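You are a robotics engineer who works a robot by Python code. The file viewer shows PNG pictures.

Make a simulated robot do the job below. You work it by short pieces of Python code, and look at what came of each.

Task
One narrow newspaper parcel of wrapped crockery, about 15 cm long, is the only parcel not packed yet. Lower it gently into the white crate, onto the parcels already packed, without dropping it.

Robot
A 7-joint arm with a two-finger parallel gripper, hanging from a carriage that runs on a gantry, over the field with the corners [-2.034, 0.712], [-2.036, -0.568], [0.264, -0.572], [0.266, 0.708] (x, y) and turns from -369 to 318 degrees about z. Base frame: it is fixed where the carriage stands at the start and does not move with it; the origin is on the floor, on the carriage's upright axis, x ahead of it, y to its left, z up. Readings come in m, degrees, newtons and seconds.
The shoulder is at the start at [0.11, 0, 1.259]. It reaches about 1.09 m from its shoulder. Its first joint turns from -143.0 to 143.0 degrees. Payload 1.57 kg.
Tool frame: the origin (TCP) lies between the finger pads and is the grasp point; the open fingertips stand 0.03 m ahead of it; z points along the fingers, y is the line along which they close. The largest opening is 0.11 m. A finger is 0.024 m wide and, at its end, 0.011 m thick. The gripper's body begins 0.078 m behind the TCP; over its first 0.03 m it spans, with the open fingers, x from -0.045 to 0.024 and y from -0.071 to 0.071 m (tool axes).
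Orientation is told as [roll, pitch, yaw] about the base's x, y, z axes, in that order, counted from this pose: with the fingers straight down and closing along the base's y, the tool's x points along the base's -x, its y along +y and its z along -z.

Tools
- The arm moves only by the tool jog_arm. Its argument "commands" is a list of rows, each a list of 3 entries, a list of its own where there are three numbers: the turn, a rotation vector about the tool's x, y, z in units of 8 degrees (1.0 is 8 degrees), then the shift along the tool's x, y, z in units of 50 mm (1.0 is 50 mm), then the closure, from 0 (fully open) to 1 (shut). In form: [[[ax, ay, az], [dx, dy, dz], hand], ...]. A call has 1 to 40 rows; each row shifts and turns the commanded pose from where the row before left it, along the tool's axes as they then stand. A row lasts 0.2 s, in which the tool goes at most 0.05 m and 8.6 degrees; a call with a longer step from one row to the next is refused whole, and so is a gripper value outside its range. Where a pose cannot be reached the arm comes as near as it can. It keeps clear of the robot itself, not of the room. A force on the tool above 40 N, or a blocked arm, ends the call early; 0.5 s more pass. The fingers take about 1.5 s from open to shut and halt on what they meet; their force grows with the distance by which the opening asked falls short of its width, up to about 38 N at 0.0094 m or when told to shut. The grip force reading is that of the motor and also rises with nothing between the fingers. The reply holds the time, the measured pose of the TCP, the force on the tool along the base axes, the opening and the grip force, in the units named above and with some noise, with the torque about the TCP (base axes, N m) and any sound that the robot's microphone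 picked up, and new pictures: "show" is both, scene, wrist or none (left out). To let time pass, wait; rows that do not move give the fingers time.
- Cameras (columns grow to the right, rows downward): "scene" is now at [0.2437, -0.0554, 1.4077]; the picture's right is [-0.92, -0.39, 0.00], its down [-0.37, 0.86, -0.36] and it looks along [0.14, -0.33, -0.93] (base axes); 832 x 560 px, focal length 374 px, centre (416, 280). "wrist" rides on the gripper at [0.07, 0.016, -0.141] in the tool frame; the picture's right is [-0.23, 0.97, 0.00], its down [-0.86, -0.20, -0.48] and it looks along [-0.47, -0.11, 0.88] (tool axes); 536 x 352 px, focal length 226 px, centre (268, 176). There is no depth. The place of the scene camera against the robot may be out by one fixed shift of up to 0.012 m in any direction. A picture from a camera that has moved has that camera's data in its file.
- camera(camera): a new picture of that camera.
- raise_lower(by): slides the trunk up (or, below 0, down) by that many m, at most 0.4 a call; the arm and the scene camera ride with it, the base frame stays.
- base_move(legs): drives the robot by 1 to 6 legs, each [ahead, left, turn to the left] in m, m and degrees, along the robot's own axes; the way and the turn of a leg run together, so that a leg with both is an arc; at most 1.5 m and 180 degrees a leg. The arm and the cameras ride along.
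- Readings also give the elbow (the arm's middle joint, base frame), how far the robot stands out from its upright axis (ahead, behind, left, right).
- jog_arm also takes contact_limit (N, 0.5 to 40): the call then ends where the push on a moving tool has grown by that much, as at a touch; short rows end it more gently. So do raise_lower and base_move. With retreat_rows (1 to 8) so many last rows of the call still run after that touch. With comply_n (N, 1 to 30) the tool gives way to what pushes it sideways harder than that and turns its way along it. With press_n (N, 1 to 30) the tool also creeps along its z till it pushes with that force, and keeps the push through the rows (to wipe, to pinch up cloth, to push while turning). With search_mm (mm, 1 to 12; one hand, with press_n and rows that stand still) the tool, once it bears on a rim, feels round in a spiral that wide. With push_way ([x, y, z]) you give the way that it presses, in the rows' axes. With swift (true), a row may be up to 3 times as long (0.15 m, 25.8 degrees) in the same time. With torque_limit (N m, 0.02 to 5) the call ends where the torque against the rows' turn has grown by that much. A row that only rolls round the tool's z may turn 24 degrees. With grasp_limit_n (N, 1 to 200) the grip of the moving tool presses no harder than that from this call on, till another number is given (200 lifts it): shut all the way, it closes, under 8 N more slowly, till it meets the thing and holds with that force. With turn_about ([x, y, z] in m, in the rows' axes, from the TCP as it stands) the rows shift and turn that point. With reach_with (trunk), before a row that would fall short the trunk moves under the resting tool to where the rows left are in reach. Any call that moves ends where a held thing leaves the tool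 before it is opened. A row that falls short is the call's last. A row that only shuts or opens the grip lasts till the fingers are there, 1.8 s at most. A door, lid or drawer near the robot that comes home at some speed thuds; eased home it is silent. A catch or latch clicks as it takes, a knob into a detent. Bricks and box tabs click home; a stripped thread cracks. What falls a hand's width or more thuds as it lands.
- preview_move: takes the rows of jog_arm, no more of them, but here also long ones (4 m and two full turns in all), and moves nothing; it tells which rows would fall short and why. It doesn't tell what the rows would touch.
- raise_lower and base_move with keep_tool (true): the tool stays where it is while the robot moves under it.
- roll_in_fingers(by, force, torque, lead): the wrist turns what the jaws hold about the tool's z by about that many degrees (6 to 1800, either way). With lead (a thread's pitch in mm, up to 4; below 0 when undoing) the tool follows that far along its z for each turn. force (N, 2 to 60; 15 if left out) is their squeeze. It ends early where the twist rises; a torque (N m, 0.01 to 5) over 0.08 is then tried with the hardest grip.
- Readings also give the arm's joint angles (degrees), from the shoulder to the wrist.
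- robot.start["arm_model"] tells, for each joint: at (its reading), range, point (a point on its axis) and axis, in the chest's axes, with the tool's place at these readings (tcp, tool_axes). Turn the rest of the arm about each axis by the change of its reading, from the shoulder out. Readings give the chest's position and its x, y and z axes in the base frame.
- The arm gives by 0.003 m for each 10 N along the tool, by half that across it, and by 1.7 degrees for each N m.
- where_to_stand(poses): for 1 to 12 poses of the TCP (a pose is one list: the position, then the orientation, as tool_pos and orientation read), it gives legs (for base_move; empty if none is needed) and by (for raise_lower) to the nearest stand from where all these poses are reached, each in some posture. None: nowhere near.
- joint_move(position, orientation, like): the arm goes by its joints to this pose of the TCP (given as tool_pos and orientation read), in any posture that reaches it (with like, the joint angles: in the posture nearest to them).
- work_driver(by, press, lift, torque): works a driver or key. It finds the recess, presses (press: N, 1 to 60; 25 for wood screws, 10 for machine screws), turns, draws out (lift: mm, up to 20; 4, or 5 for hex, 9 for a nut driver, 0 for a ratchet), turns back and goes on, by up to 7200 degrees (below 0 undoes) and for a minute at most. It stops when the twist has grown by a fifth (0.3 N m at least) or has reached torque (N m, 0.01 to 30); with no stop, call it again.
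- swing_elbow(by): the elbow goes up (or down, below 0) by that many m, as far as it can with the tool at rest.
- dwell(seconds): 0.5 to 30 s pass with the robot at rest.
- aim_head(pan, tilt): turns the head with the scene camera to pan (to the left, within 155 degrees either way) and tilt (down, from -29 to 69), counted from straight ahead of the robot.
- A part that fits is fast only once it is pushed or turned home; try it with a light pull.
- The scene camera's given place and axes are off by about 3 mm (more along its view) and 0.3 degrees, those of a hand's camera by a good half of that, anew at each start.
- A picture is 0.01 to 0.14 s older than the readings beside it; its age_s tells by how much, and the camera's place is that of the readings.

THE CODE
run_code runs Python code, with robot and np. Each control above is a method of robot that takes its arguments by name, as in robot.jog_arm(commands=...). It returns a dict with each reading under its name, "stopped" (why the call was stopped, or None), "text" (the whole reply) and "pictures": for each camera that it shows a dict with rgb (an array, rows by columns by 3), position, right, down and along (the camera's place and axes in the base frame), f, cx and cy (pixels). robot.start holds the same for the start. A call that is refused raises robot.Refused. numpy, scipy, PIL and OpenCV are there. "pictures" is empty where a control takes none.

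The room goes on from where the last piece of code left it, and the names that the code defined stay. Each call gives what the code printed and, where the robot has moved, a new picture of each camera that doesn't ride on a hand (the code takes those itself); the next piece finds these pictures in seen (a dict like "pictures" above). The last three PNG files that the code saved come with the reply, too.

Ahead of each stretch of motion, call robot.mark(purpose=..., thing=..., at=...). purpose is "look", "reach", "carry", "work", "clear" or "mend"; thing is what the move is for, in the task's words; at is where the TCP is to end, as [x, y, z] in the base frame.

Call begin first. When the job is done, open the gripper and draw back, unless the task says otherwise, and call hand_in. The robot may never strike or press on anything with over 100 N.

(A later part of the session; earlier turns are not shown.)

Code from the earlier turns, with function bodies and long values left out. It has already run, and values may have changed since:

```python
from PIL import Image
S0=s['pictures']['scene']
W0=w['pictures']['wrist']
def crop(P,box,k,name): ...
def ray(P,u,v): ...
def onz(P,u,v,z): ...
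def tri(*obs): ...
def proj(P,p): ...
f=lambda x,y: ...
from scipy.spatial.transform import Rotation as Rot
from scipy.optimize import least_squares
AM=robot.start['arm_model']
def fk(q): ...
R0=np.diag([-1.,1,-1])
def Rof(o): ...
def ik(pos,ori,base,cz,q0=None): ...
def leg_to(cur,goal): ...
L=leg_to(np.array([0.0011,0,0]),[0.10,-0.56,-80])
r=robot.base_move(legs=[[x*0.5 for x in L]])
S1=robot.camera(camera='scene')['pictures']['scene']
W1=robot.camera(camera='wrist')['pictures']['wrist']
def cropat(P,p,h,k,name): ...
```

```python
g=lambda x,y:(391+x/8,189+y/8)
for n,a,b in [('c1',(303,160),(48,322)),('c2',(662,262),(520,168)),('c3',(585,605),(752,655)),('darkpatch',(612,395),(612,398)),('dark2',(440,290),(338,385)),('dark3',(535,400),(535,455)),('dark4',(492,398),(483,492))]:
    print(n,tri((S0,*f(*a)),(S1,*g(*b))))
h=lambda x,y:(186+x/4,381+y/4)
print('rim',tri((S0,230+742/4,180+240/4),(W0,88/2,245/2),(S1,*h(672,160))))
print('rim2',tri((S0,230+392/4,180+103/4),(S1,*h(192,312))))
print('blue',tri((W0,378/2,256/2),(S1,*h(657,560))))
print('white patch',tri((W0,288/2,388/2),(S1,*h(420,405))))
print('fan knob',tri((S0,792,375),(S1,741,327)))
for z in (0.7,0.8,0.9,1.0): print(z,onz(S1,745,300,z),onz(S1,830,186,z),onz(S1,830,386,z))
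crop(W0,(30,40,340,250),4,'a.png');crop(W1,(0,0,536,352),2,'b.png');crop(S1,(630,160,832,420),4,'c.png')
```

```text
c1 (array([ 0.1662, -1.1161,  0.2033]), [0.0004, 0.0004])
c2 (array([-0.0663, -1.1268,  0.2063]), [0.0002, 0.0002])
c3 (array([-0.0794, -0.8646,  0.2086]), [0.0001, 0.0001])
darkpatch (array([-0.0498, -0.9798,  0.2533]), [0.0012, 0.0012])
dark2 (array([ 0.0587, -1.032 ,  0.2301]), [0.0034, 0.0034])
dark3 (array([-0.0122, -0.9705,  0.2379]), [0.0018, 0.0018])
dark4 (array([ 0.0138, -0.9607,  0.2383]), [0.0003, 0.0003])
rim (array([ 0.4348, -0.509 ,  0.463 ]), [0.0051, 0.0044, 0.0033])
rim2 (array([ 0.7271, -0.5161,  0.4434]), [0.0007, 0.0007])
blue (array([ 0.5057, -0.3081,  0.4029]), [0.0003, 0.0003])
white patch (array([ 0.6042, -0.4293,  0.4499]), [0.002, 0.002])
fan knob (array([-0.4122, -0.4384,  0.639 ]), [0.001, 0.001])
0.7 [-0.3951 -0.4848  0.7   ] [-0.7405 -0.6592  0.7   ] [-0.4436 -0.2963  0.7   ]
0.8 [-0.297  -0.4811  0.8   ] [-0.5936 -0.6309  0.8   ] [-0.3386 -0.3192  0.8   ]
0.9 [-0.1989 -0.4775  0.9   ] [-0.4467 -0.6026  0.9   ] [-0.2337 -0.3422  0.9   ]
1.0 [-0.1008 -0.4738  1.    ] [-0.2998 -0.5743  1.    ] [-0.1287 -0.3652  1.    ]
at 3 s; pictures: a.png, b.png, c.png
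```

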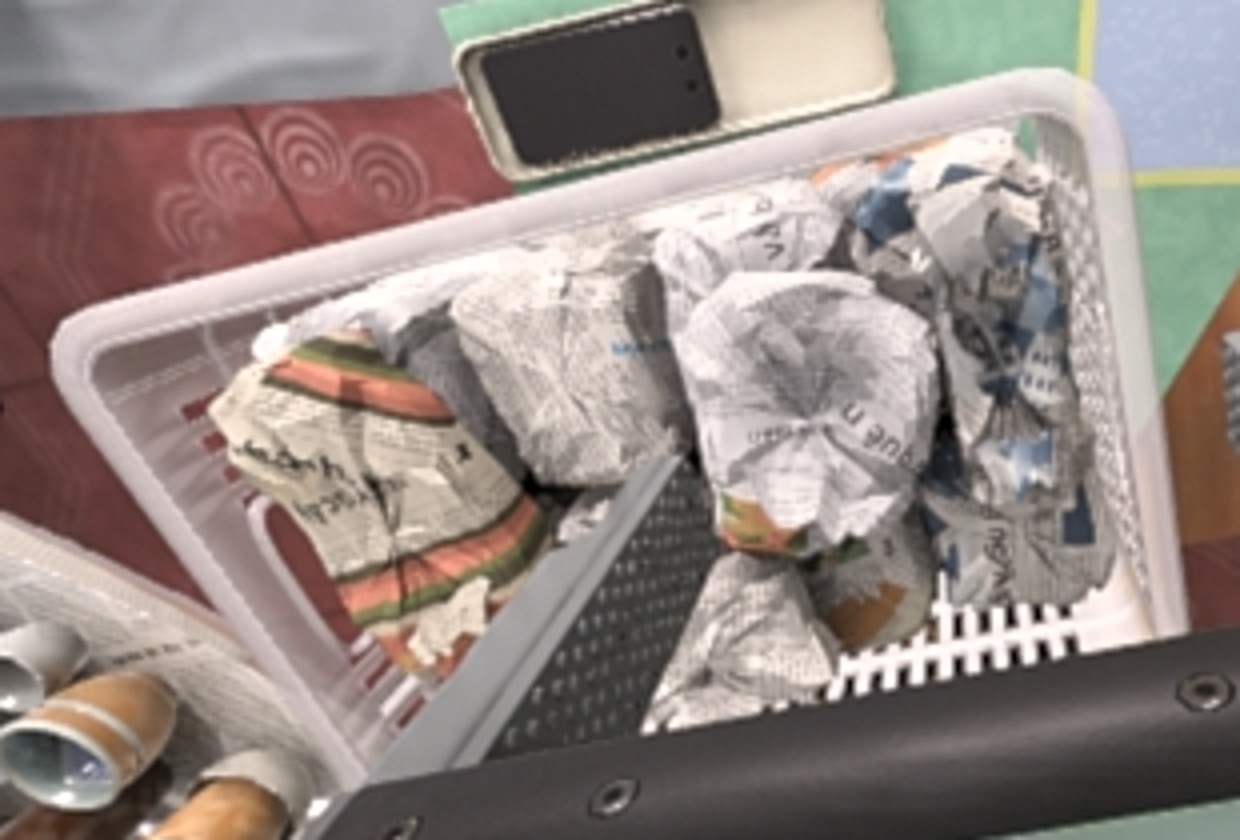

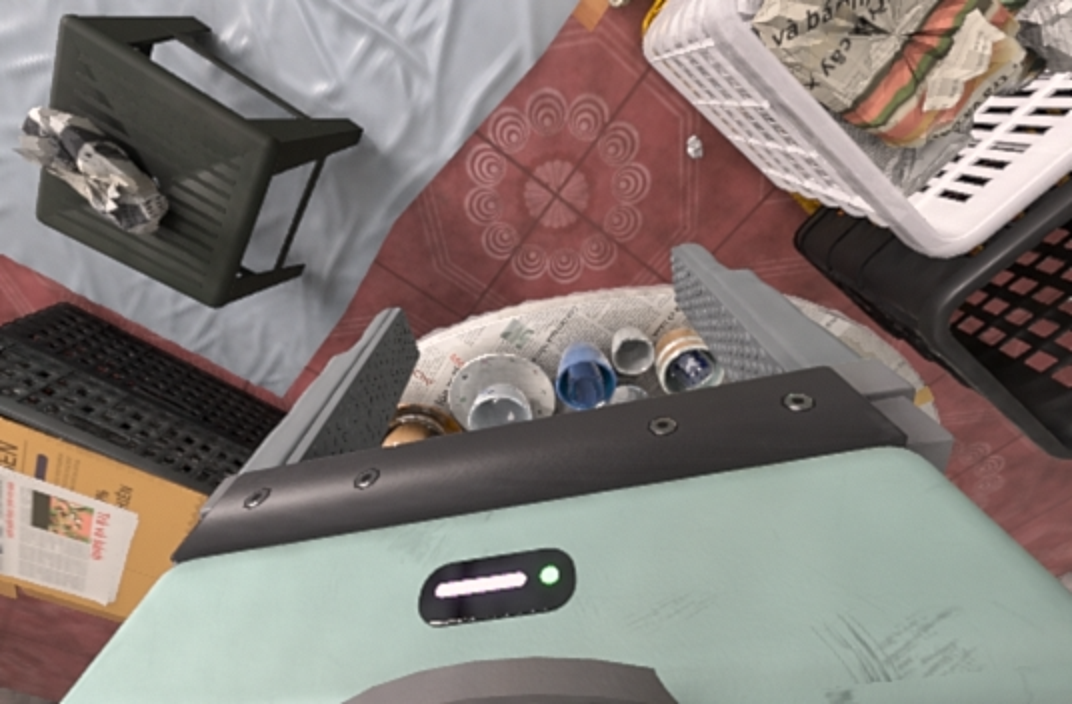

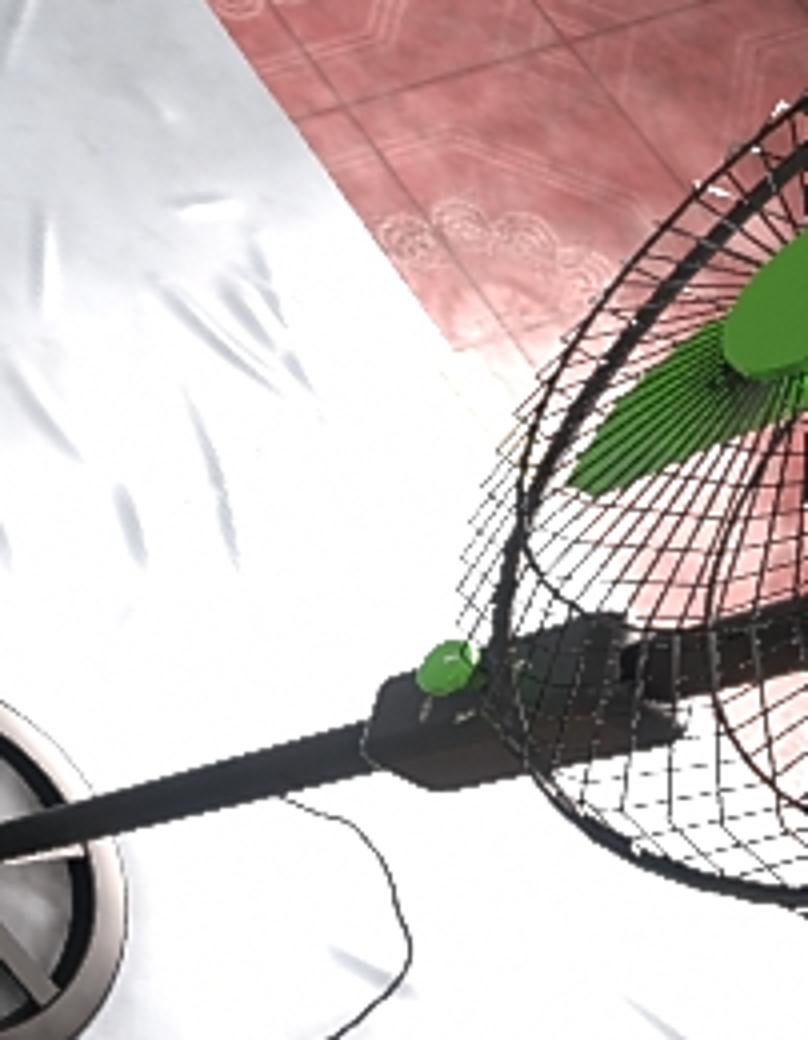

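```python
for n,a,b,c in [('c1',(303,160),(48,322),(213,306)),('c2',(662,262),(520,168),(36,217)),('c3',(585,605),(752,655),(62,15))]:
    print(n,tri((S0,*f(*a)),(S1,*g(*b)),(W1,c[0]/2,c[1]/2)))
print('centre',tri((S0,*f(515,358)),(S1,*g(468,425)),(W1,93/2,170/2)))
rim=[(S1,630+x/4,160+y/4) for x,y in [(800,160),(700,255),(610,365),(540,490),(503,600),(505,700),(550,790),(640,855),(800,898)]]+[(S0,x/2,y/2) for x,y in [(1577,715),(1610,738),(1660,750)]]
def res(x):
    c=x[:3];n=np.array([np.cos(x[3]),np.sin(x[3]),0]);out=[]
    for o in rim[:9]:
        p,d=ray(*o);q=p+d*((c-p)@n)/(d@n);out.append(np.linalg.norm(q-c)-x[4])
    out.append(np.cross(n,c-np.array([-0.416,-0.39,0]))[2]);return out
r_=least_squares(res,[-0.37,-0.48,0.95,-1.1,0.22]);x=r_.x;print(x,r_.cost,'edge',x[:3]+x[4]*np.array([-np.sin(x[3]),np.cos(x[3]),0]))
for base in [(0.1,-0.57,-90),(0.1,-0.57,-100),(0.06,-0.57,-95),(0.02,-0.57,-90)]:
    print(base)
    for p,o in [([0.007,-0.995,0.24],[0,0,-12]),([0.007,-0.995,0.25],[0,0,-12]),([0.007,-0.995,0.24],[-10,0,-12]),([0.007,-0.995,0.24],[-15,0,-12]),([0.007,-0.995,0.24],[-20,0,-12])]:
        print('  ',p,o,ik(p,o,base,1.062))
print(robot.where_to_stand(poses=[[0.007,-0.995,0.245,0,0,-12]])['text'])
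print(robot.where_to_stand(poses=[[0.007,-0.995,0.245,-12,0,-12]])['text'])
crop(W1,(0,30,110,140),8,'a.png')
```

```text
c1 (array([ 0.167 , -1.0928,  0.2386]), [0.0061, 0.0046, 0.0051])
c2 (array([-0.0603, -1.1093,  0.2322]), [0.0041, 0.0036, 0.0029])
c3 (array([-0.0751, -0.8566,  0.2287]), [0.0046, 0.0025, 0.0045])
centre (array([ 0.014 , -0.9765,  0.2704]), [0.0066, 0.0036, 0.0058])
[-0.3391 -0.4769  0.9741 -0.8459  0.1921] 1.913570807049388e-06 edge [-0.1953 -0.3495  0.9741]
(0.1, -0.57, -90)
   [0.007, -0.995, 0.24] [0, 0, -12] (array([  1.2,   0.6,   5.9,  14.7,  13. , -19.9, -85.9]), 2.39, array([ 0.03 , -0.864,  0.674]))
   [0.007, -0.995, 0.25] [0, 0, -12] (array([  1.4,   0.9,   5.9,  14.7,  13.1, -20.3, -86.2]), 1.62, array([ 0.029, -0.867,  0.676]))
   [0.007, -0.995, 0.24] [-10, 0, -12] (array([  0.3,  -0.6,   5.8,  14.8,  12.6, -15.9, -84.6]), 0.74, array([ 0.033, -0.849,  0.664]))
   [0.007, -0.995, 0.24] [-15, 0, -12] (array([ -1.2,  -1.4,   6.2,  14.8,  12.8, -13.7, -82.9]), 0.19, array([ 0.035, -0.839,  0.658]))
   [0.007, -0.995, 0.24] [-20, 0, -12] (array([-13.3,  -3.5,  11.7,  15.5,  21.6, -11.6, -72.8]), 0.02, array([ 0.037, -0.826,  0.653]))
(0.1, -0.57, -100)
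   [0.007, -0.995, 0.24] [0, 0, -12] (array([-12.2,   0.5,   5.8,  14.7,  13. , -19.8, -82.5]), 2.23, array([ 0.022, -0.865,  0.673]))
   [0.007, -0.995, 0.25] [0, 0, -12] (array([-11.9,   0.8,   5.9,  14.7,  13.2, -20.3, -82.9]), 1.45, array([ 0.021, -0.868,  0.675]))
   [0.007, -0.995, 0.24] [-10, 0, -12] (array([-14. ,  -0.7,   5.9,  14.8,  11.8, -15.9, -79.8]), 0.57, array([ 0.026, -0.85 ,  0.663]))
   [0.007, -0.995, 0.24] [-15, 0, -12] (array([-19.4,  -1.8,   8.1,  15. ,  15.2, -13.7, -75.4]), 0.04, array([ 0.029, -0.84 ,  0.658]))
   [0.007, -0.995, 0.24] [-20, 0, -12] (array([-35.1,  -4.7,  14.3,  15.9,  22.6, -11.8, -59.2]), 0.01, array([ 0.031, -0.825,  0.653]))
(0.06, -0.57, -95)
   [0.007, -0.995, 0.24] [0, 0, -12] (array([-12.6,   0.4,   5.8,  14.7,  13. , -19.8, -77.2]), 1.89, array([ 0.009, -0.869,  0.671]))
   [0.007, -0.995, 0.25] [0, 0, -12] (array([-12.3,   0.6,   5.9,  14.7,  13.2, -20.2, -77.5]), 1.11, array([ 0.008, -0.872,  0.674]))
   [0.007, -0.995, 0.24] [-10, 0, -12] (array([-16.3,  -0.9,   6.1,  14.8,  10.9, -15.8, -71.9]), 0.24, array([ 0.016, -0.853,  0.661]))
   [0.007, -0.995, 0.24] [-15, 0, -12] (array([-32.8,  -3.8,  13.9,  15.8,  24.5, -14.1, -58.8]), 0.01, array([ 0.015, -0.839,  0.657]))
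   [0.007, -0.995, 0.24] [-20, 0, -12] (array([-47.3,  -6.5,  17.1,  16.4,  22.8, -12.3, -38.4]), 0.0, array([ 0.021, -0.825,  0.653]))
(0.02, -0.57, -90)
   [0.007, -0.995, 0.24] [0, 0, -12] (array([-13.1,   0.3,   5.8,  14.7,  13. , -19.7, -71.6]), 1.74, array([-0.003, -0.871,  0.671]))
   [0.007, -0.995, 0.25] [0, 0, -12] (array([-12.8,   0.5,   5.9,  14.7,  13.3, -20.1, -72. ]), 0.96, array([-0.004, -0.875,  0.673]))
   [0.007, -0.995, 0.24] [-10, 0, -12] (array([-19. ,  -1.1,   6.6,  14.8,  10.6, -15.9, -63.8]), 0.11, array([ 0.006, -0.855,  0.661]))
   [0.007, -0.995, 0.24] [-15, 0, -12] (array([-38.5,  -4.5,  15.4,  16. ,  24.9, -14.4, -47.1]), 0.01, array([ 0.004, -0.84 ,  0.657]))
   [0.007, -0.995, 0.24] [-20, 0, -12] (array([-52.7,  -7.1,  17.6,  16.8,  20.3, -13.1, -25.3]), 0.0, array([ 0.008, -0.824,  0.652]))
legs: [[0.0675, -0.3505, 0.0]]
by: -0.1
legs: [[0.0675, -0.3505, 0.0]]
by: -0.1
at 3 s; pictures: scene, a.png
```

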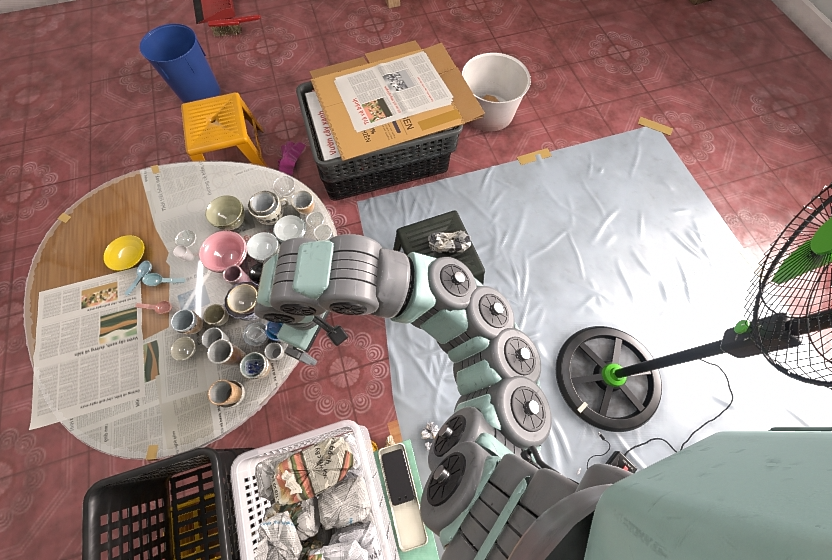

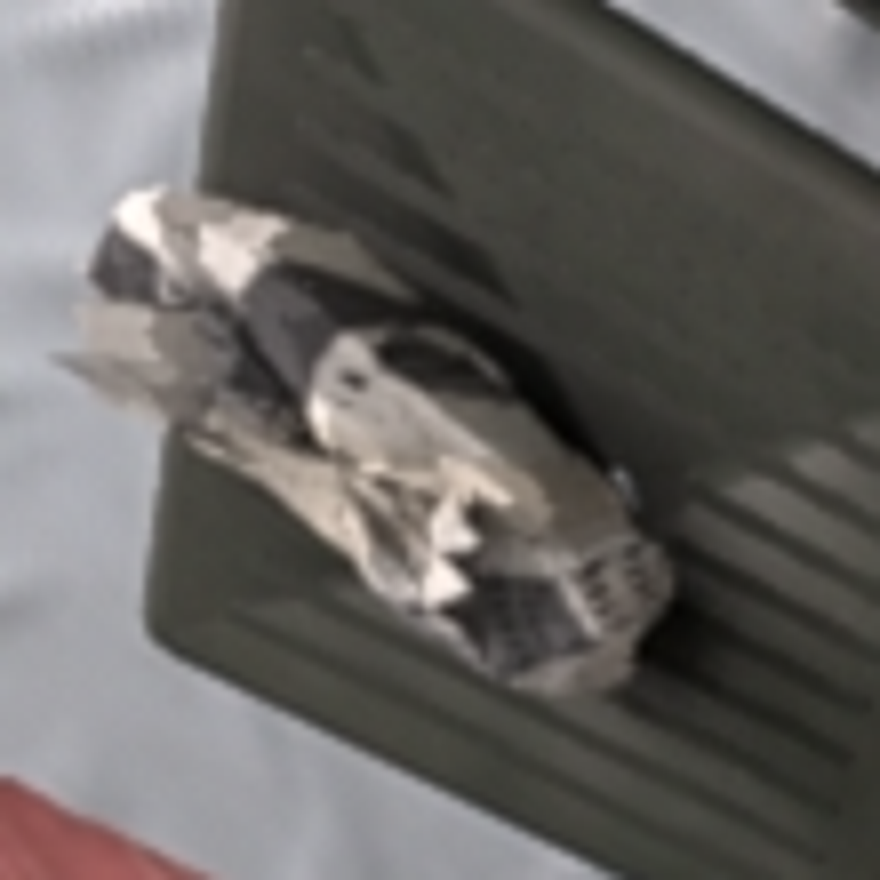

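```python
robot.mark(purpose='reach',thing='newspaper parcel',at=[0.014,-0.976,0.275])
L=leg_to(np.array([0.149,-0.257,-40.55]),[0.06,-0.568,-82]);print(L)
r=robot.base_move(legs=[L]);print(r['text'])
def shot(): return robot.camera(camera='scene')['pictures']['scene'],robot.camera(camera='wrist')['pictures']['wrist']
S2,W2=shot()
if not r['stopped']:
    r=robot.raise_lower(by=-0.11);print(r['text'])
S3,W3=shot()
crop(W3,(0,0,536,352),2,'a.png');b3=cropat(W3,[0.014,-0.976,0.27],60,8,'b.png');b2=cropat(W2,[0.014,-0.976,0.27],60,8,'c.png')
```

```text
[0.23504548458967497, -0.23255406799771797, -41.45]
time: 5.2
tool_pos: [-0.0139, -1.0699, 0.6884]
orientation: [0.0, 0.0, -81.7]
force: [0.6, 0.6, 1.3]
torque: [-0.03, 0.03, 0.02]
width: 0.1104
grasp_force: 0.1
joint angles: [14.4, 6.2, 33.5, 30.9, 81.5, -39.3, 20.9]
elbow: [-0.1173, -0.8806, 0.9257]
trunk travel left (down, up): [-0.112, 0.483]
robot x, y, heading: [0.0618, -0.5688, -81.6]
stands out: [0.55, 0.14, 0.1, 0.293]
chest position: [0.0617, -0.5676, 1.1746]
chest axes: [[0.1445, -0.9895, -0.0001], [0.9895, 0.1445, 0.0001], [-0.0001, -0.0001, 1.0]]
head pan, tilt: [-66.9, 68.8]
time: 7.1
tool_pos: [-0.0132, -1.0706, 0.5788]
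orientation: [0.0, 0.0, -81.7]
force: [-0.1, -0.3, -0.2]
torque: [-0.01, 0.02, -0.01]
width: 0.1104
grasp_force: 0.1
joint angles: [14.3, 6.2, 33.7, 30.9, 81.7, -39.3, 20.9]
elbow: [-0.1182, -0.8821, 0.8152]
trunk travel left (down, up): [-0.002, 0.593]
robot x, y, heading: [0.0616, -0.5691, -81.6]
stands out: [0.55, 0.14, 0.1, 0.294]
chest position: [0.0609, -0.5684, 1.064]
chest axes: [[0.1443, -0.9895, 0.0], [0.9895, 0.1443, 0.0], [0.0, 0.0, 1.0]]
head pan, tilt: [-66.9, 68.8]
b.png (np.int64(221), np.int64(-24), np.int64(341), np.int64(96)) 8
c.png (np.int64(218), np.int64(-20), np.int64(338), np.int64(100)) 8
at 7 s; pictures: scene, a.png, b.png, c.png
```

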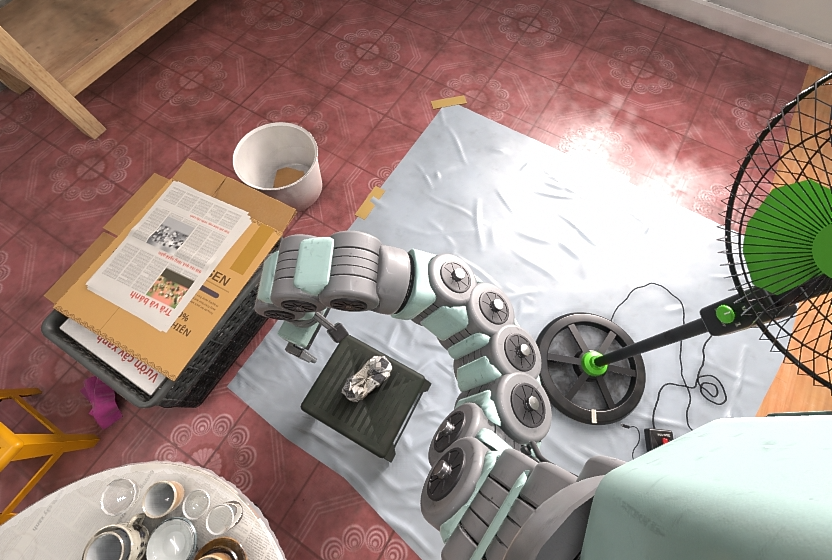

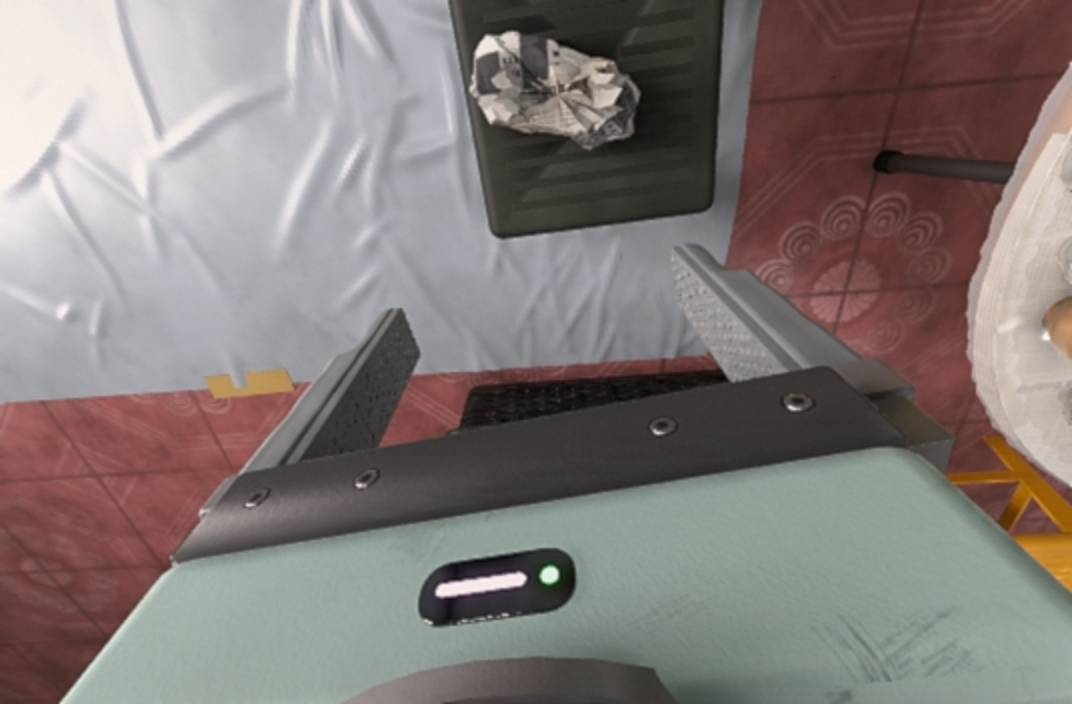

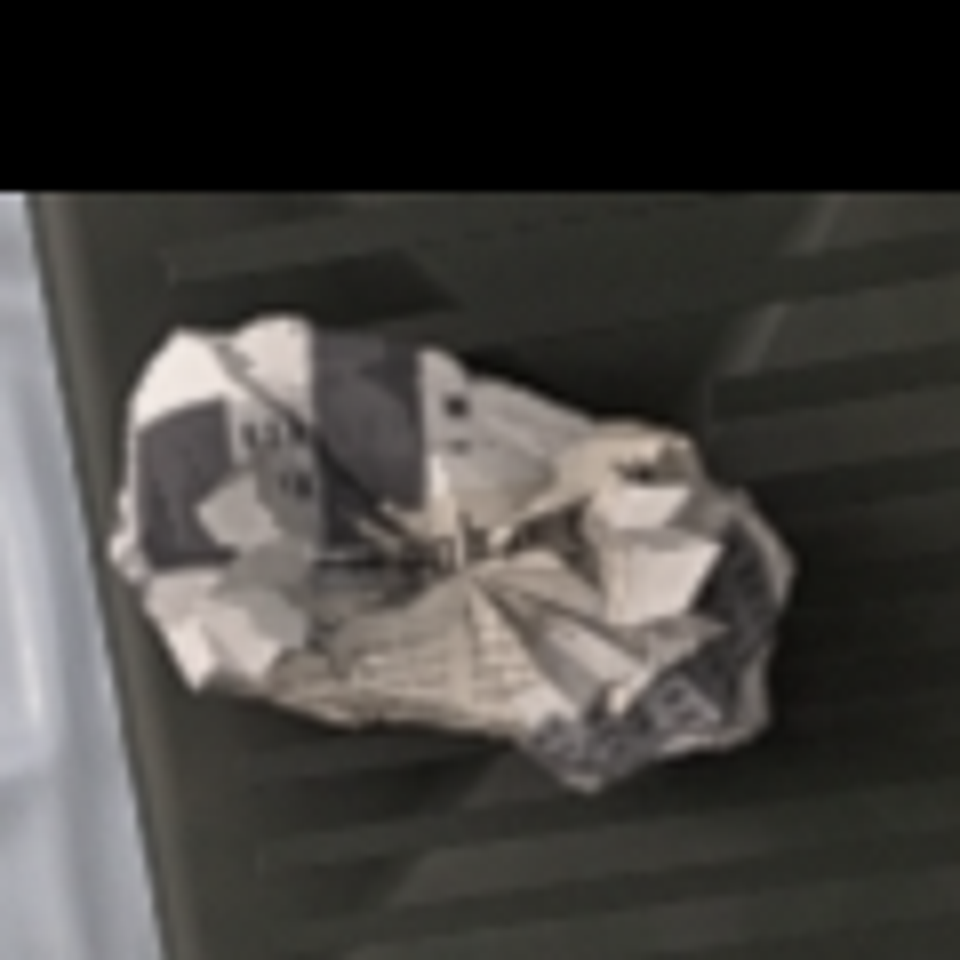

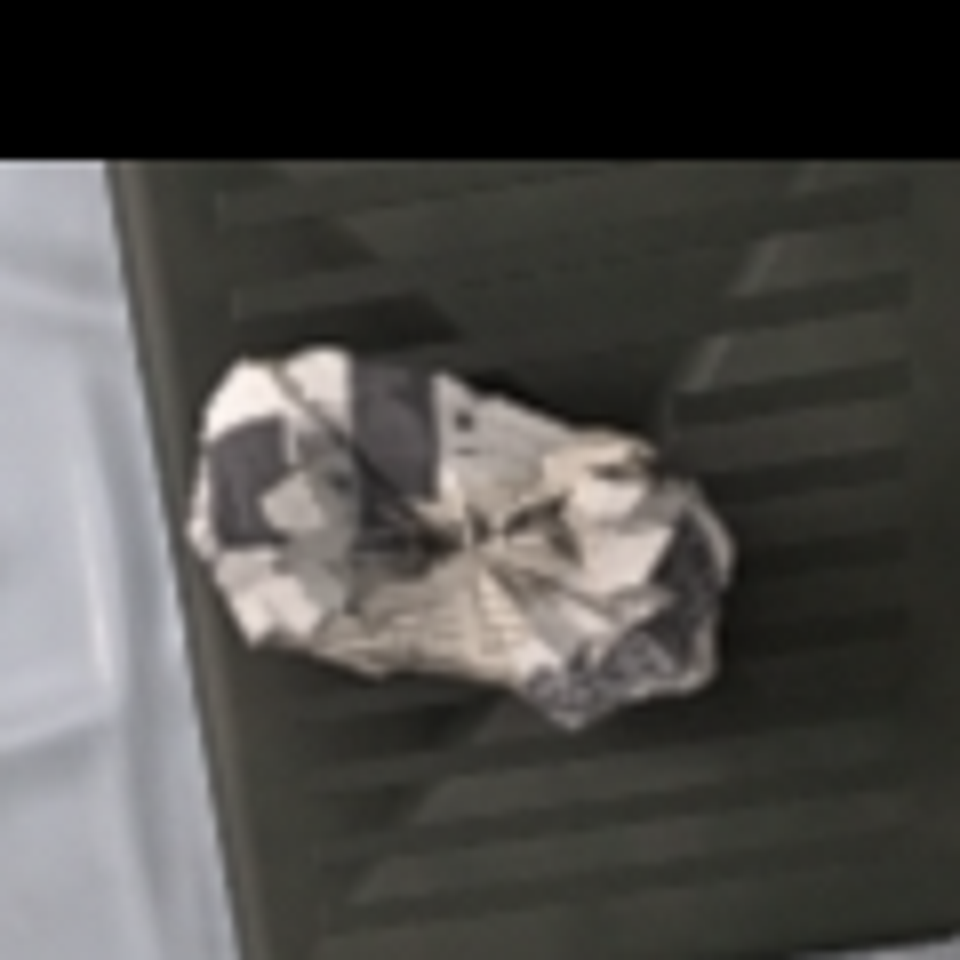

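```python
w3=lambda x,y:(221+x/8,-24+y/8);w2=lambda x,y:(218+x/8,-20+y/8);w1=lambda x,y:(x/8,30+y/8)
print('dot',tri((W1,*w1(352,380)),(W3,*w3(456,405)),(W2,*w2(464,421))))
print('white tri',tri((W1,*w1(470,590)),(W3,*w3(722,548)),(W2,*w2(672,532))))
print('darkcorner',tri((W1,*w1(243,300)),(W3,*w3(312,425)),(W2,*w2(352,440))))
print('tip',tri((W1,*w1(50,357)),(W3,*w3(197,688)),(W2,*w2(255,642))))
print('c1',tri((W1,213/2,304/2),(W3,711/2,208/2)));print('c2',tri((W1,38/2,217/2),(W3,496/2,236/2)))
out=[(110,550),(135,400),(180,330),(300,317),(430,348),(590,422),(690,438),(750,500),(795,570),(768,725),(700,752),(590,792),(515,738),(350,722),(197,688)]
O=np.array([onz(W3,*w3(*p),0.28)[:2] for p in out]);print(O)
import cv2
m=cv2.moments((O*1000).astype('float32'));c=np.array([m['m10'],m['m01']])/m['m00']/1000
print(c,np.degrees(0.5*np.arctan2(2*m['mu11'],m['mu20']-m['mu02'])),cv2.minAreaRect((O*1000).astype('float32')))
def ortho(P,c,z,half,n,name=None,grid=0.02):
    xs=c[0]+np.linspace(-half,half,n);ys=c[1]+np.linspace(half,-half,n);X,Y=np.meshgrid(xs,ys)
    Q=np.stack([X,Y,np.full_like(X,z)],-1)-P['position'];d=Q@P['along']
    u=P['cx']+P['f']*(Q@P['right'])/d-0.5;v=P['cy']+P['f']*(Q@P['down'])/d-0.5
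    im=cv2.remap(np.asarray(P['rgb']).astype('uint8'),u.astype('float32'),v.astype('float32'),cv2.INTER_CUBIC)
    if name:
        o=im.copy()
        for x in np.arange(np.ceil(xs[0]/grid),xs[-1]/grid)*grid:
            k=int(round((x-xs[0])/(2*half)*(n-1)));cv2.line(o,(k,0),(k,n),(0,255,255),1);cv2.putText(im,'%.2f'%x,(k+2,12),0,0.4,(255,0,0),1)
        for y in np.arange(np.ceil(ys[-1]/grid),ys[0]/grid)*grid:
            k=int(round((ys[0]-y)/(2*half)*(n-1)));cv2.line(o,(0,k),(n,k),(0,255,255),1);cv2.putText(im,'%.2f'%y,(2,k-2),0,0.4,(255,0,0),1)
        Image.fromarray(cv2.addWeighted(im,0.75,o,0.25,0)).save(name)
    return im
ortho(W3,c,0.28,0.11,800,'a.png');ortho(S3,c,0.28,0.11,800,'b.png')
```

```text
dot (array([ 0.0093, -0.9626,  0.2818]), [0.0017, 0.0007, 0.001])
white tri (array([ 0.0599, -0.9921,  0.2992]), [0.0021, 0.0013, 0.0009])
darkcorner (array([-0.0207, -0.9628,  0.277 ]), [0.0039, 0.0013, 0.0026])
tip (array([-0.0514, -1.0064,  0.2864]), [0.0072, 0.0039, 0.0034])
c1 (array([ 0.1607, -1.1038,  0.2318]), [0.0055, 0.0055])
c2 (array([-0.0657, -1.1179,  0.2249]), [0.0026, 0.0026])
[[-0.0644 -0.9824]
 [-0.0553 -0.9567]
 [-0.0445 -0.9459]
 [-0.0204 -0.9458]
 [ 0.0051 -0.9531]
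 [ 0.0367 -0.9684]
 [ 0.0571 -0.9729]
 [ 0.0694 -0.9849]
 [ 0.0791 -0.9984]
 [ 0.0739 -1.0275]
 [ 0.0591 -1.0316]
 [ 0.0347 -1.0376]
 [ 0.0186 -1.0254]
 [-0.0172 -1.0191]
 [-0.0496 -1.0097]]
[ 0.0066 -0.9908] -18.679093241089255 ((9.113838195800781, -991.8115844726562), (70.89628601074219, 145.5006103515625), 71.64738464355469)
at 7 s; pictures: a.png, b.png
```

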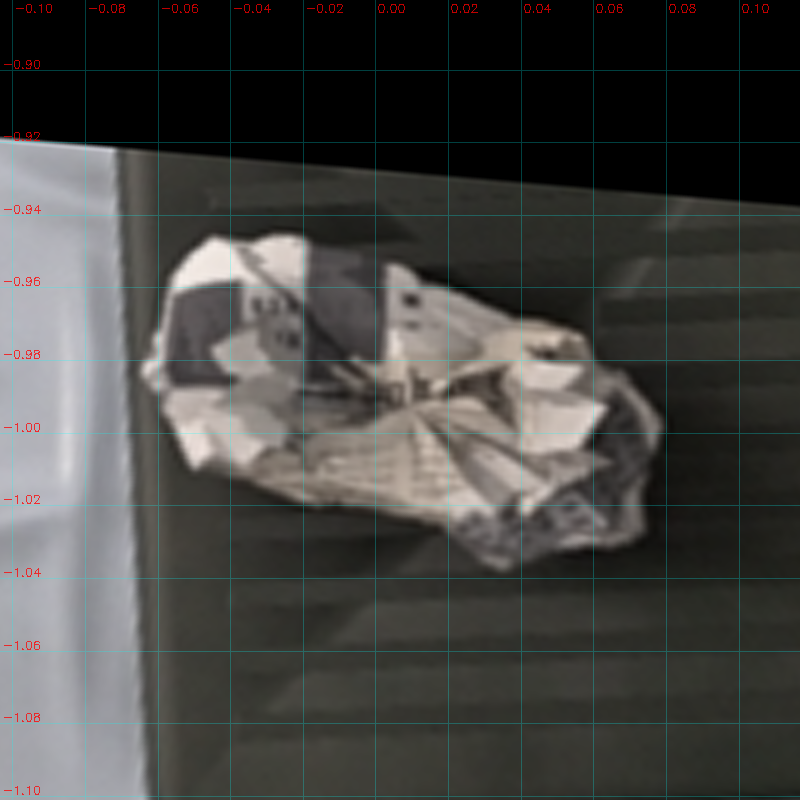

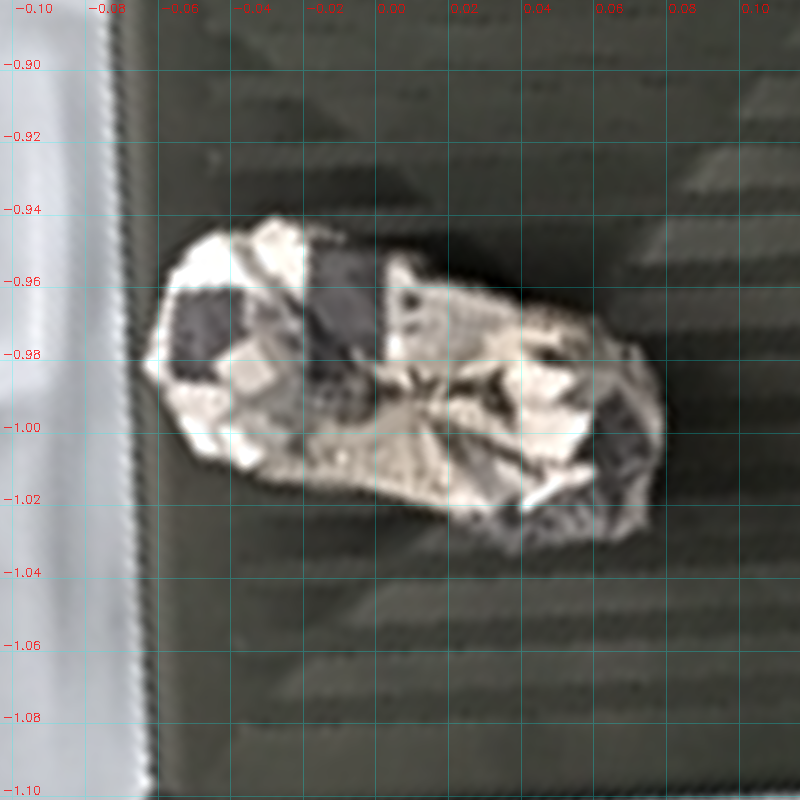

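```python
from scipy.spatial.transform import Slerp
def rows_from(p0,Rm0,poses,hand):
    rows=[];p=np.array(p0,float);R=Rm0
    for i,(q,Rq) in enumerate(poses):
        rv=np.degrees(Rot.from_matrix(R.T@Rq).as_rotvec())/8;d=R.T@(np.array(q)-p)/0.05
        rows.append([rv.tolist(),d.tolist(),float(hand[i] if hasattr(hand,'__len__') else hand)]);p=np.array(q);R=Rq
    return rows
def path(r,ctrl,ori,n,hand,rot_end=1.0):
    P=[np.array(r['tool_pos'],float)]+[np.array(c,float) for c in ctrl];Ra=Rof(r['orientation'])
    sl=Slerp([0,1],Rot.from_matrix([Ra,Rof(ori)]));poses=[]
    for i in range(1,n+1):
        t=i/n;s=0.35*t+0.65*(3*t*t-2*t**3);Q=P
        while len(Q)>1: Q=[a*(1-s)+b*s for a,b in zip(Q[:-1],Q[1:])]
        tr=min(1,t/rot_end);sr=0.35*tr+0.65*(3*tr*tr-2*tr**3)
        poses.append((Q[0],sl(min(1,sr)).as_matrix()))
    return rows_from(P[0],Ra,poses,hand)
rows=path(r,[[0.008,-0.989,0.50],[0.008,-0.989,0.36]],[0,0,-17],12,0.0)
print(robot.preview_move(commands=rows+[[[0,0,0],[0,0,0.45],0]]*4)['text'])
cc=[0.59,-0.30]
ortho(W0,cc,0.42,0.26,800,'a.png',0.05);ortho(S1,cc,0.42,0.26,800,'b.png',0.05);ortho(W1,cc,0.42,0.26,800,'c.png',0.05)
```

```text
every row is in reach
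at 7 s; pictures: scene, a.png, b.png, c.png
```

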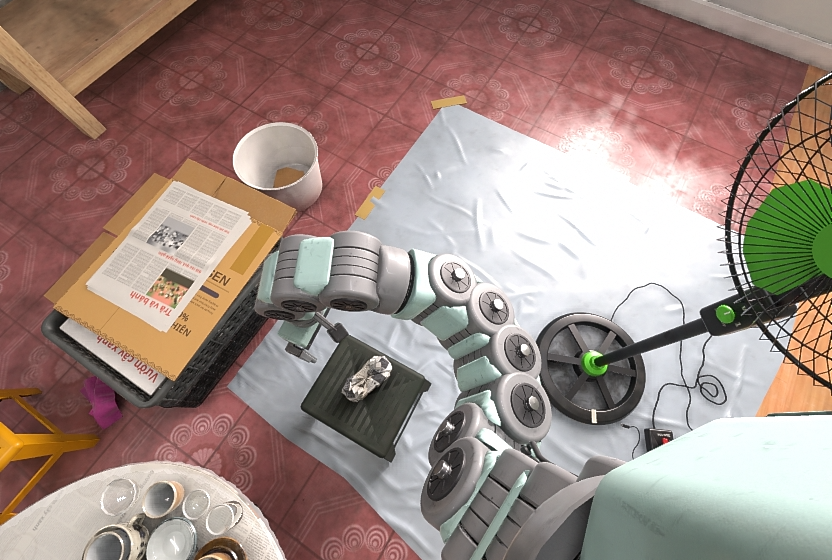

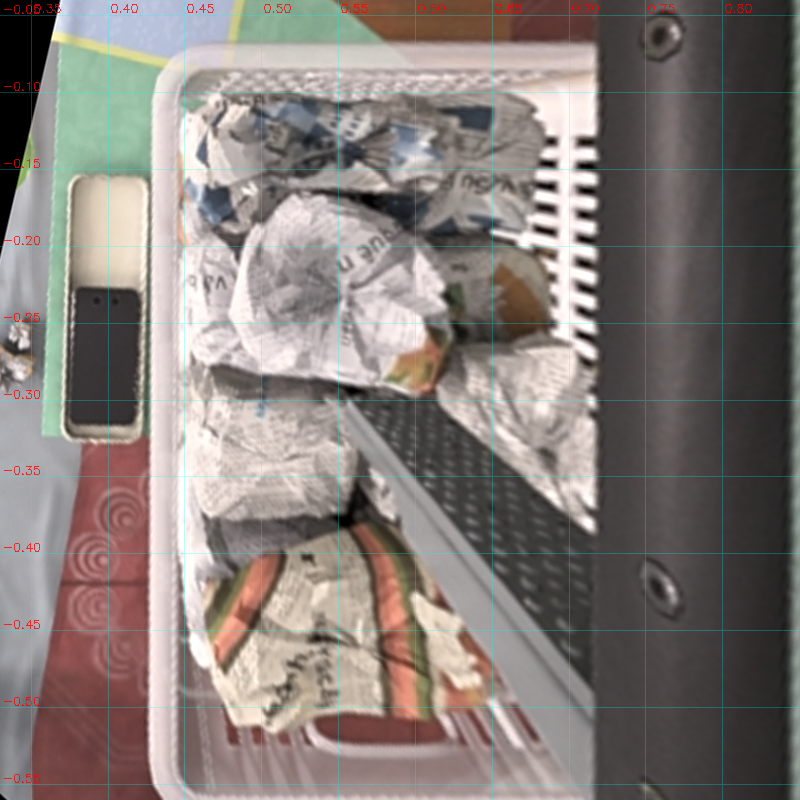

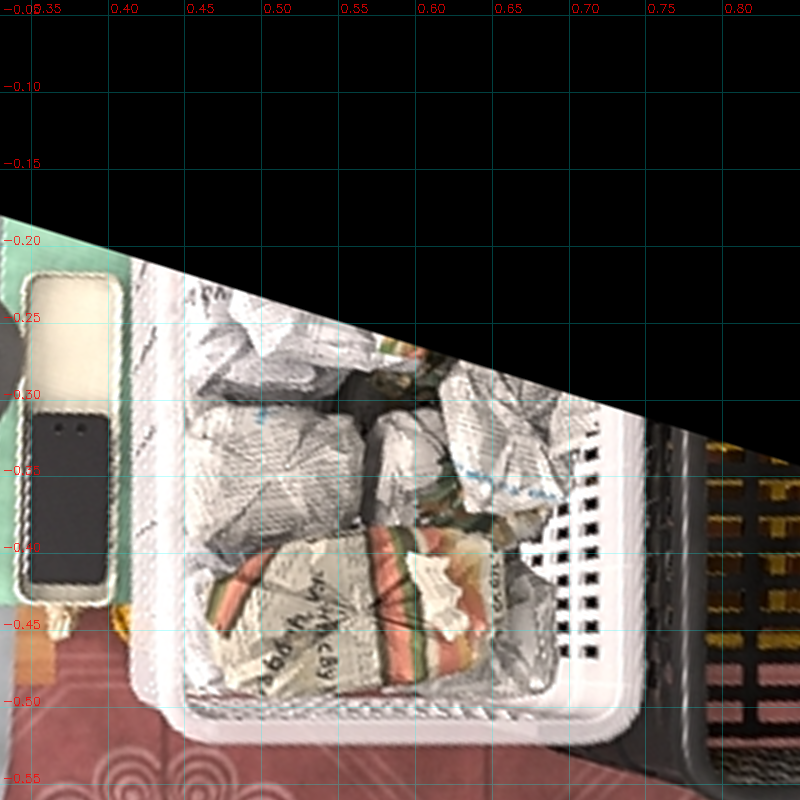

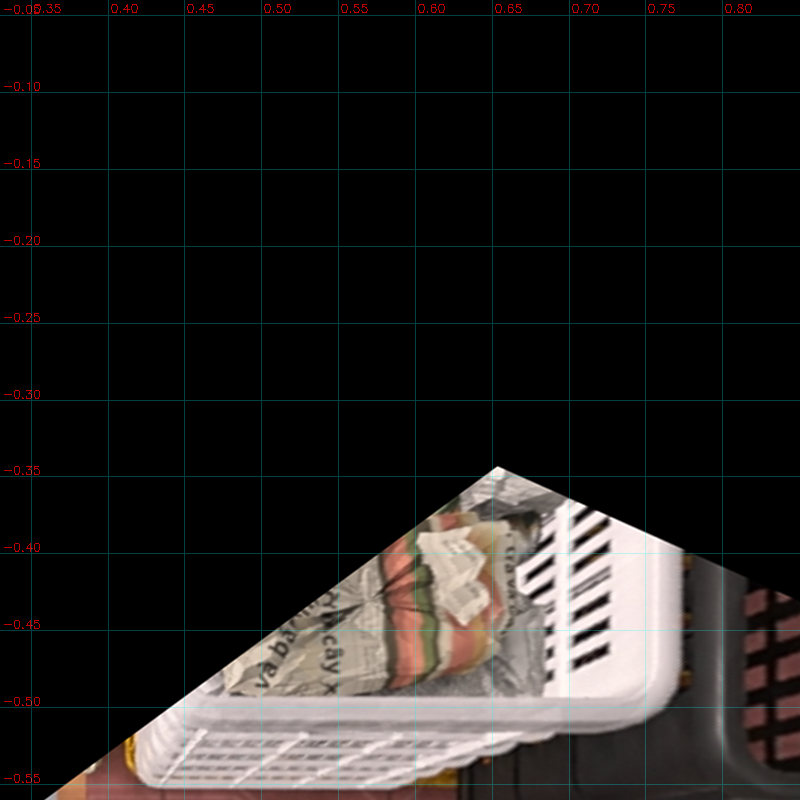

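```python
robot.mark(purpose='reach',thing='newspaper parcel',at=[0.008,-0.989,0.273])
r=robot.jog_arm(commands=rows);print(r['text'])
S4,W4=shot()
crop(W4,(0,0,536,352),2,'a.png');ortho(W4,c,0.28,0.11,800,'b.png');crop(W4,(170,50,370,230),5,'c.png')
```

```text
time: 10.0
tool_pos: [0.0055, -0.9892, 0.3594]
orientation: [0.1, -0.3, -16.8]
force: [0.2, 0.5, 0.0]
torque: [0.04, 0.03, 0.01]
width: 0.1104
grasp_force: 0.1
joint angles: [-4.8, -4.0, 29.3, 26.0, 57.2, -28.5, -48.2]
elbow: [-0.0836, -0.7987, 0.6963]
joints allow a turn about the tool's z of: [300.0, -130.0]
trunk travel left (down, up): [-0.002, 0.593]
robot x, y, heading: [0.0616, -0.5691, -81.6]
stands out: [0.479, 0.14, 0.1, 0.249]
chest position: [0.06, -0.5686, 1.0642]
chest axes: [[0.1443, -0.9895, 0.0], [0.9895, 0.1443, 0.0001], [-0.0001, 0.0, 1.0]]
head pan, tilt: [-66.9, 68.8]
at 10 s; pictures: scene, a.png, b.png, c.png
```

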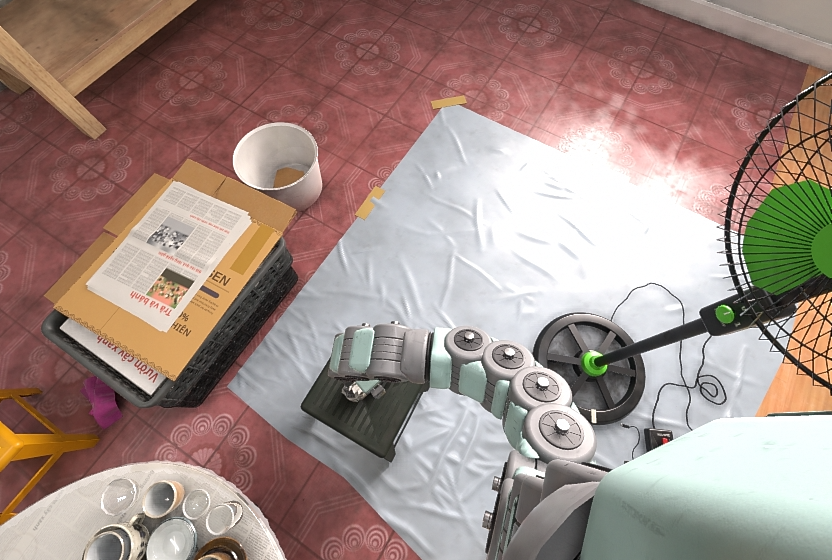

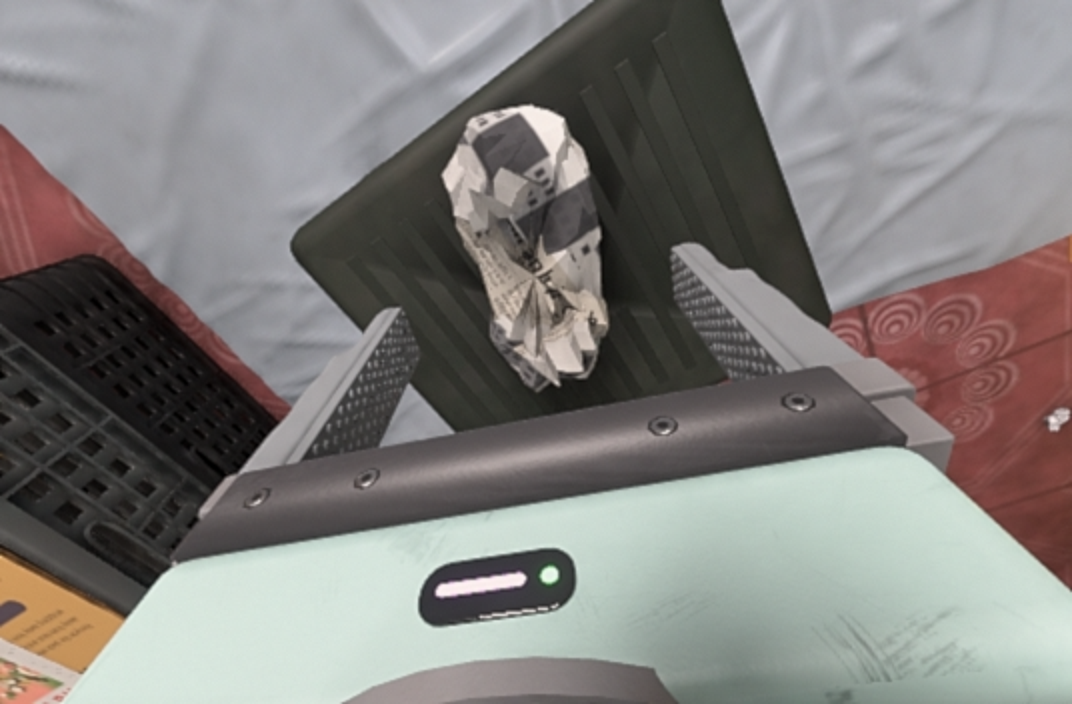

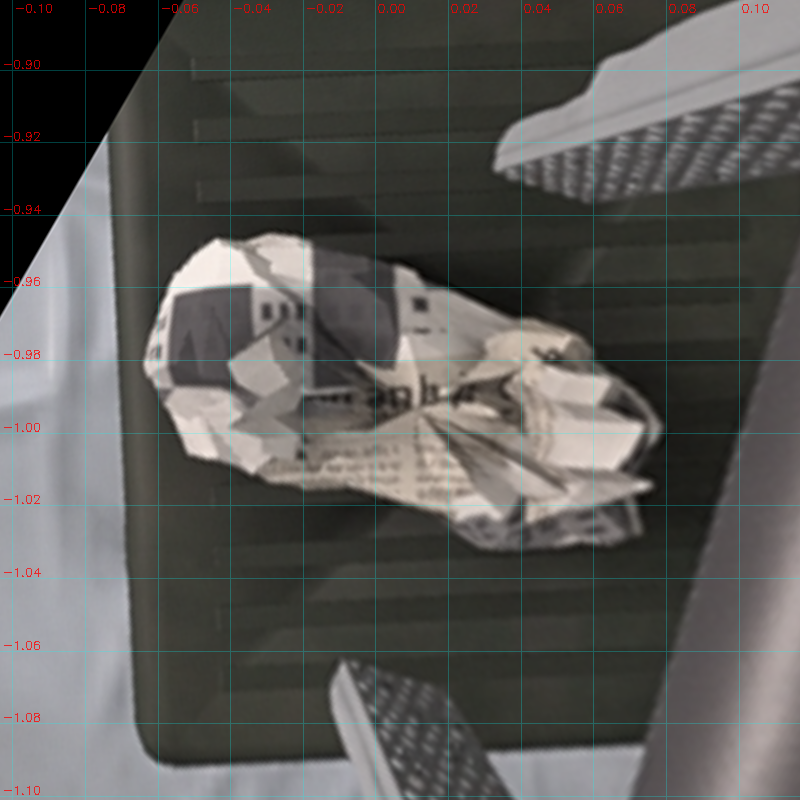

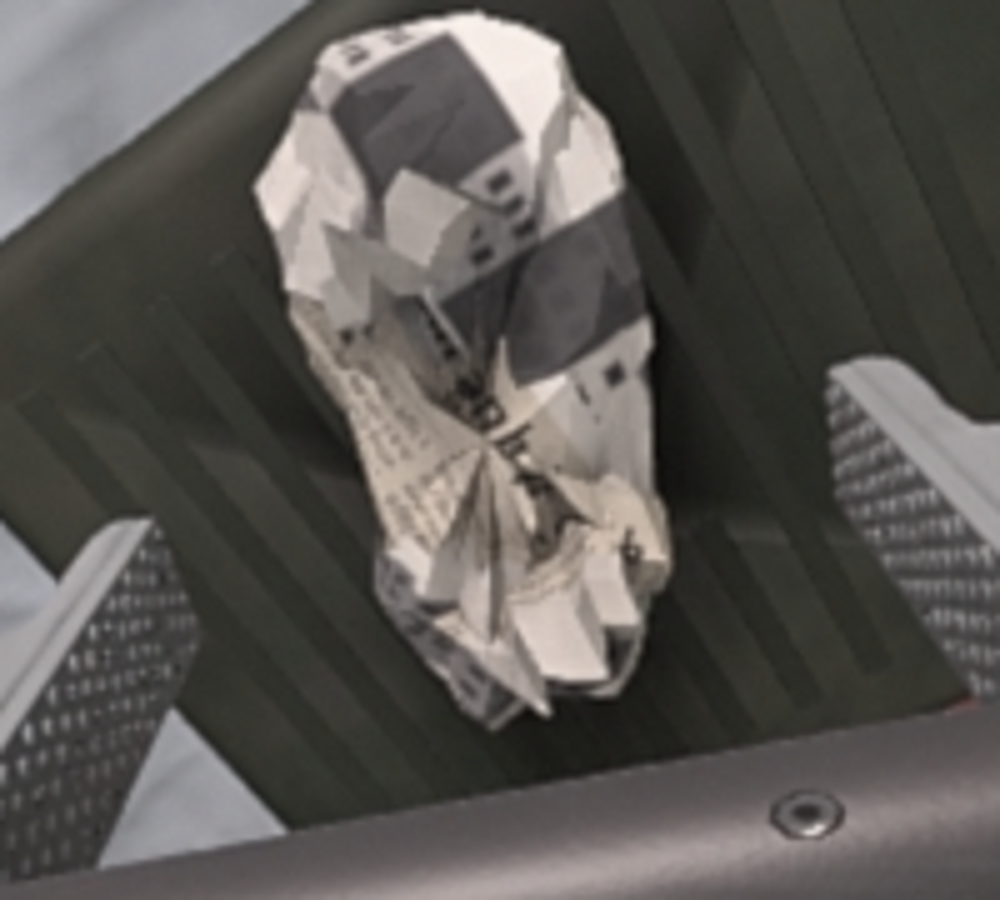

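```python
print(tri((W4,291/2,243/2),(W3,496/2,236/2)),tri((W4,291/2,243/2),(W3,496/2,236/2),(W1,38/2,217/2)))
print('dot',tri((W4,170+614/5,50+374/5),(W3,*w3(456,405))),tri((W4,170+614/5,50+374/5),(W3,*w3(456,405)),(W1,*w1(352,380))))
print('tri',tri((W4,170+606/5,50+678/5),(W3,*w3(722,548))))
for z in np.arange(0.21,0.26,0.005):
    A=[cv2.GaussianBlur(ortho(P,[0.02,-0.905],z,0.035,70).astype('float32').mean(2),(0,0),1) for P in (W4,W2)]
    B=[cv2.GaussianBlur(ortho(P,[-0.035,-1.06],z,0.025,50).astype('float32').mean(2),(0,0),1) for P in (W4,W3)]
    print(round(z,3),np.corrcoef(A[0].ravel(),A[1].ravel())[0,1].round(3),np.corrcoef(B[0].ravel(),B[1].ravel())[0,1].round(3))
```

```text
(array([-0.0644, -1.1194,  0.2274]), [0.0007, 0.0007]) (array([-0.0652, -1.1182,  0.2264]), [0.0018, 0.002, 0.0034])
dot (array([ 0.0092, -0.9641,  0.2894]), [0.0002, 0.0002]) (array([ 0.0097, -0.963 ,  0.2828]), [0.002, 0.0004, 0.0023])
tri (array([ 0.0597, -0.9934,  0.3036]), [0.0001, 0.0001])
0.21 -0.313 0.516
0.215 -0.315 0.569
0.22 -0.322 0.649
0.225 -0.314 0.762
0.23 -0.191 0.868
0.235 -0.092 0.942
0.24 -0.02 0.977
0.245 0.029 0.936
0.25 0.069 0.837
0.255 0.104 0.716
0.26 0.131 0.59
at 10 s; pictures: none, as the robot has not moved
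```

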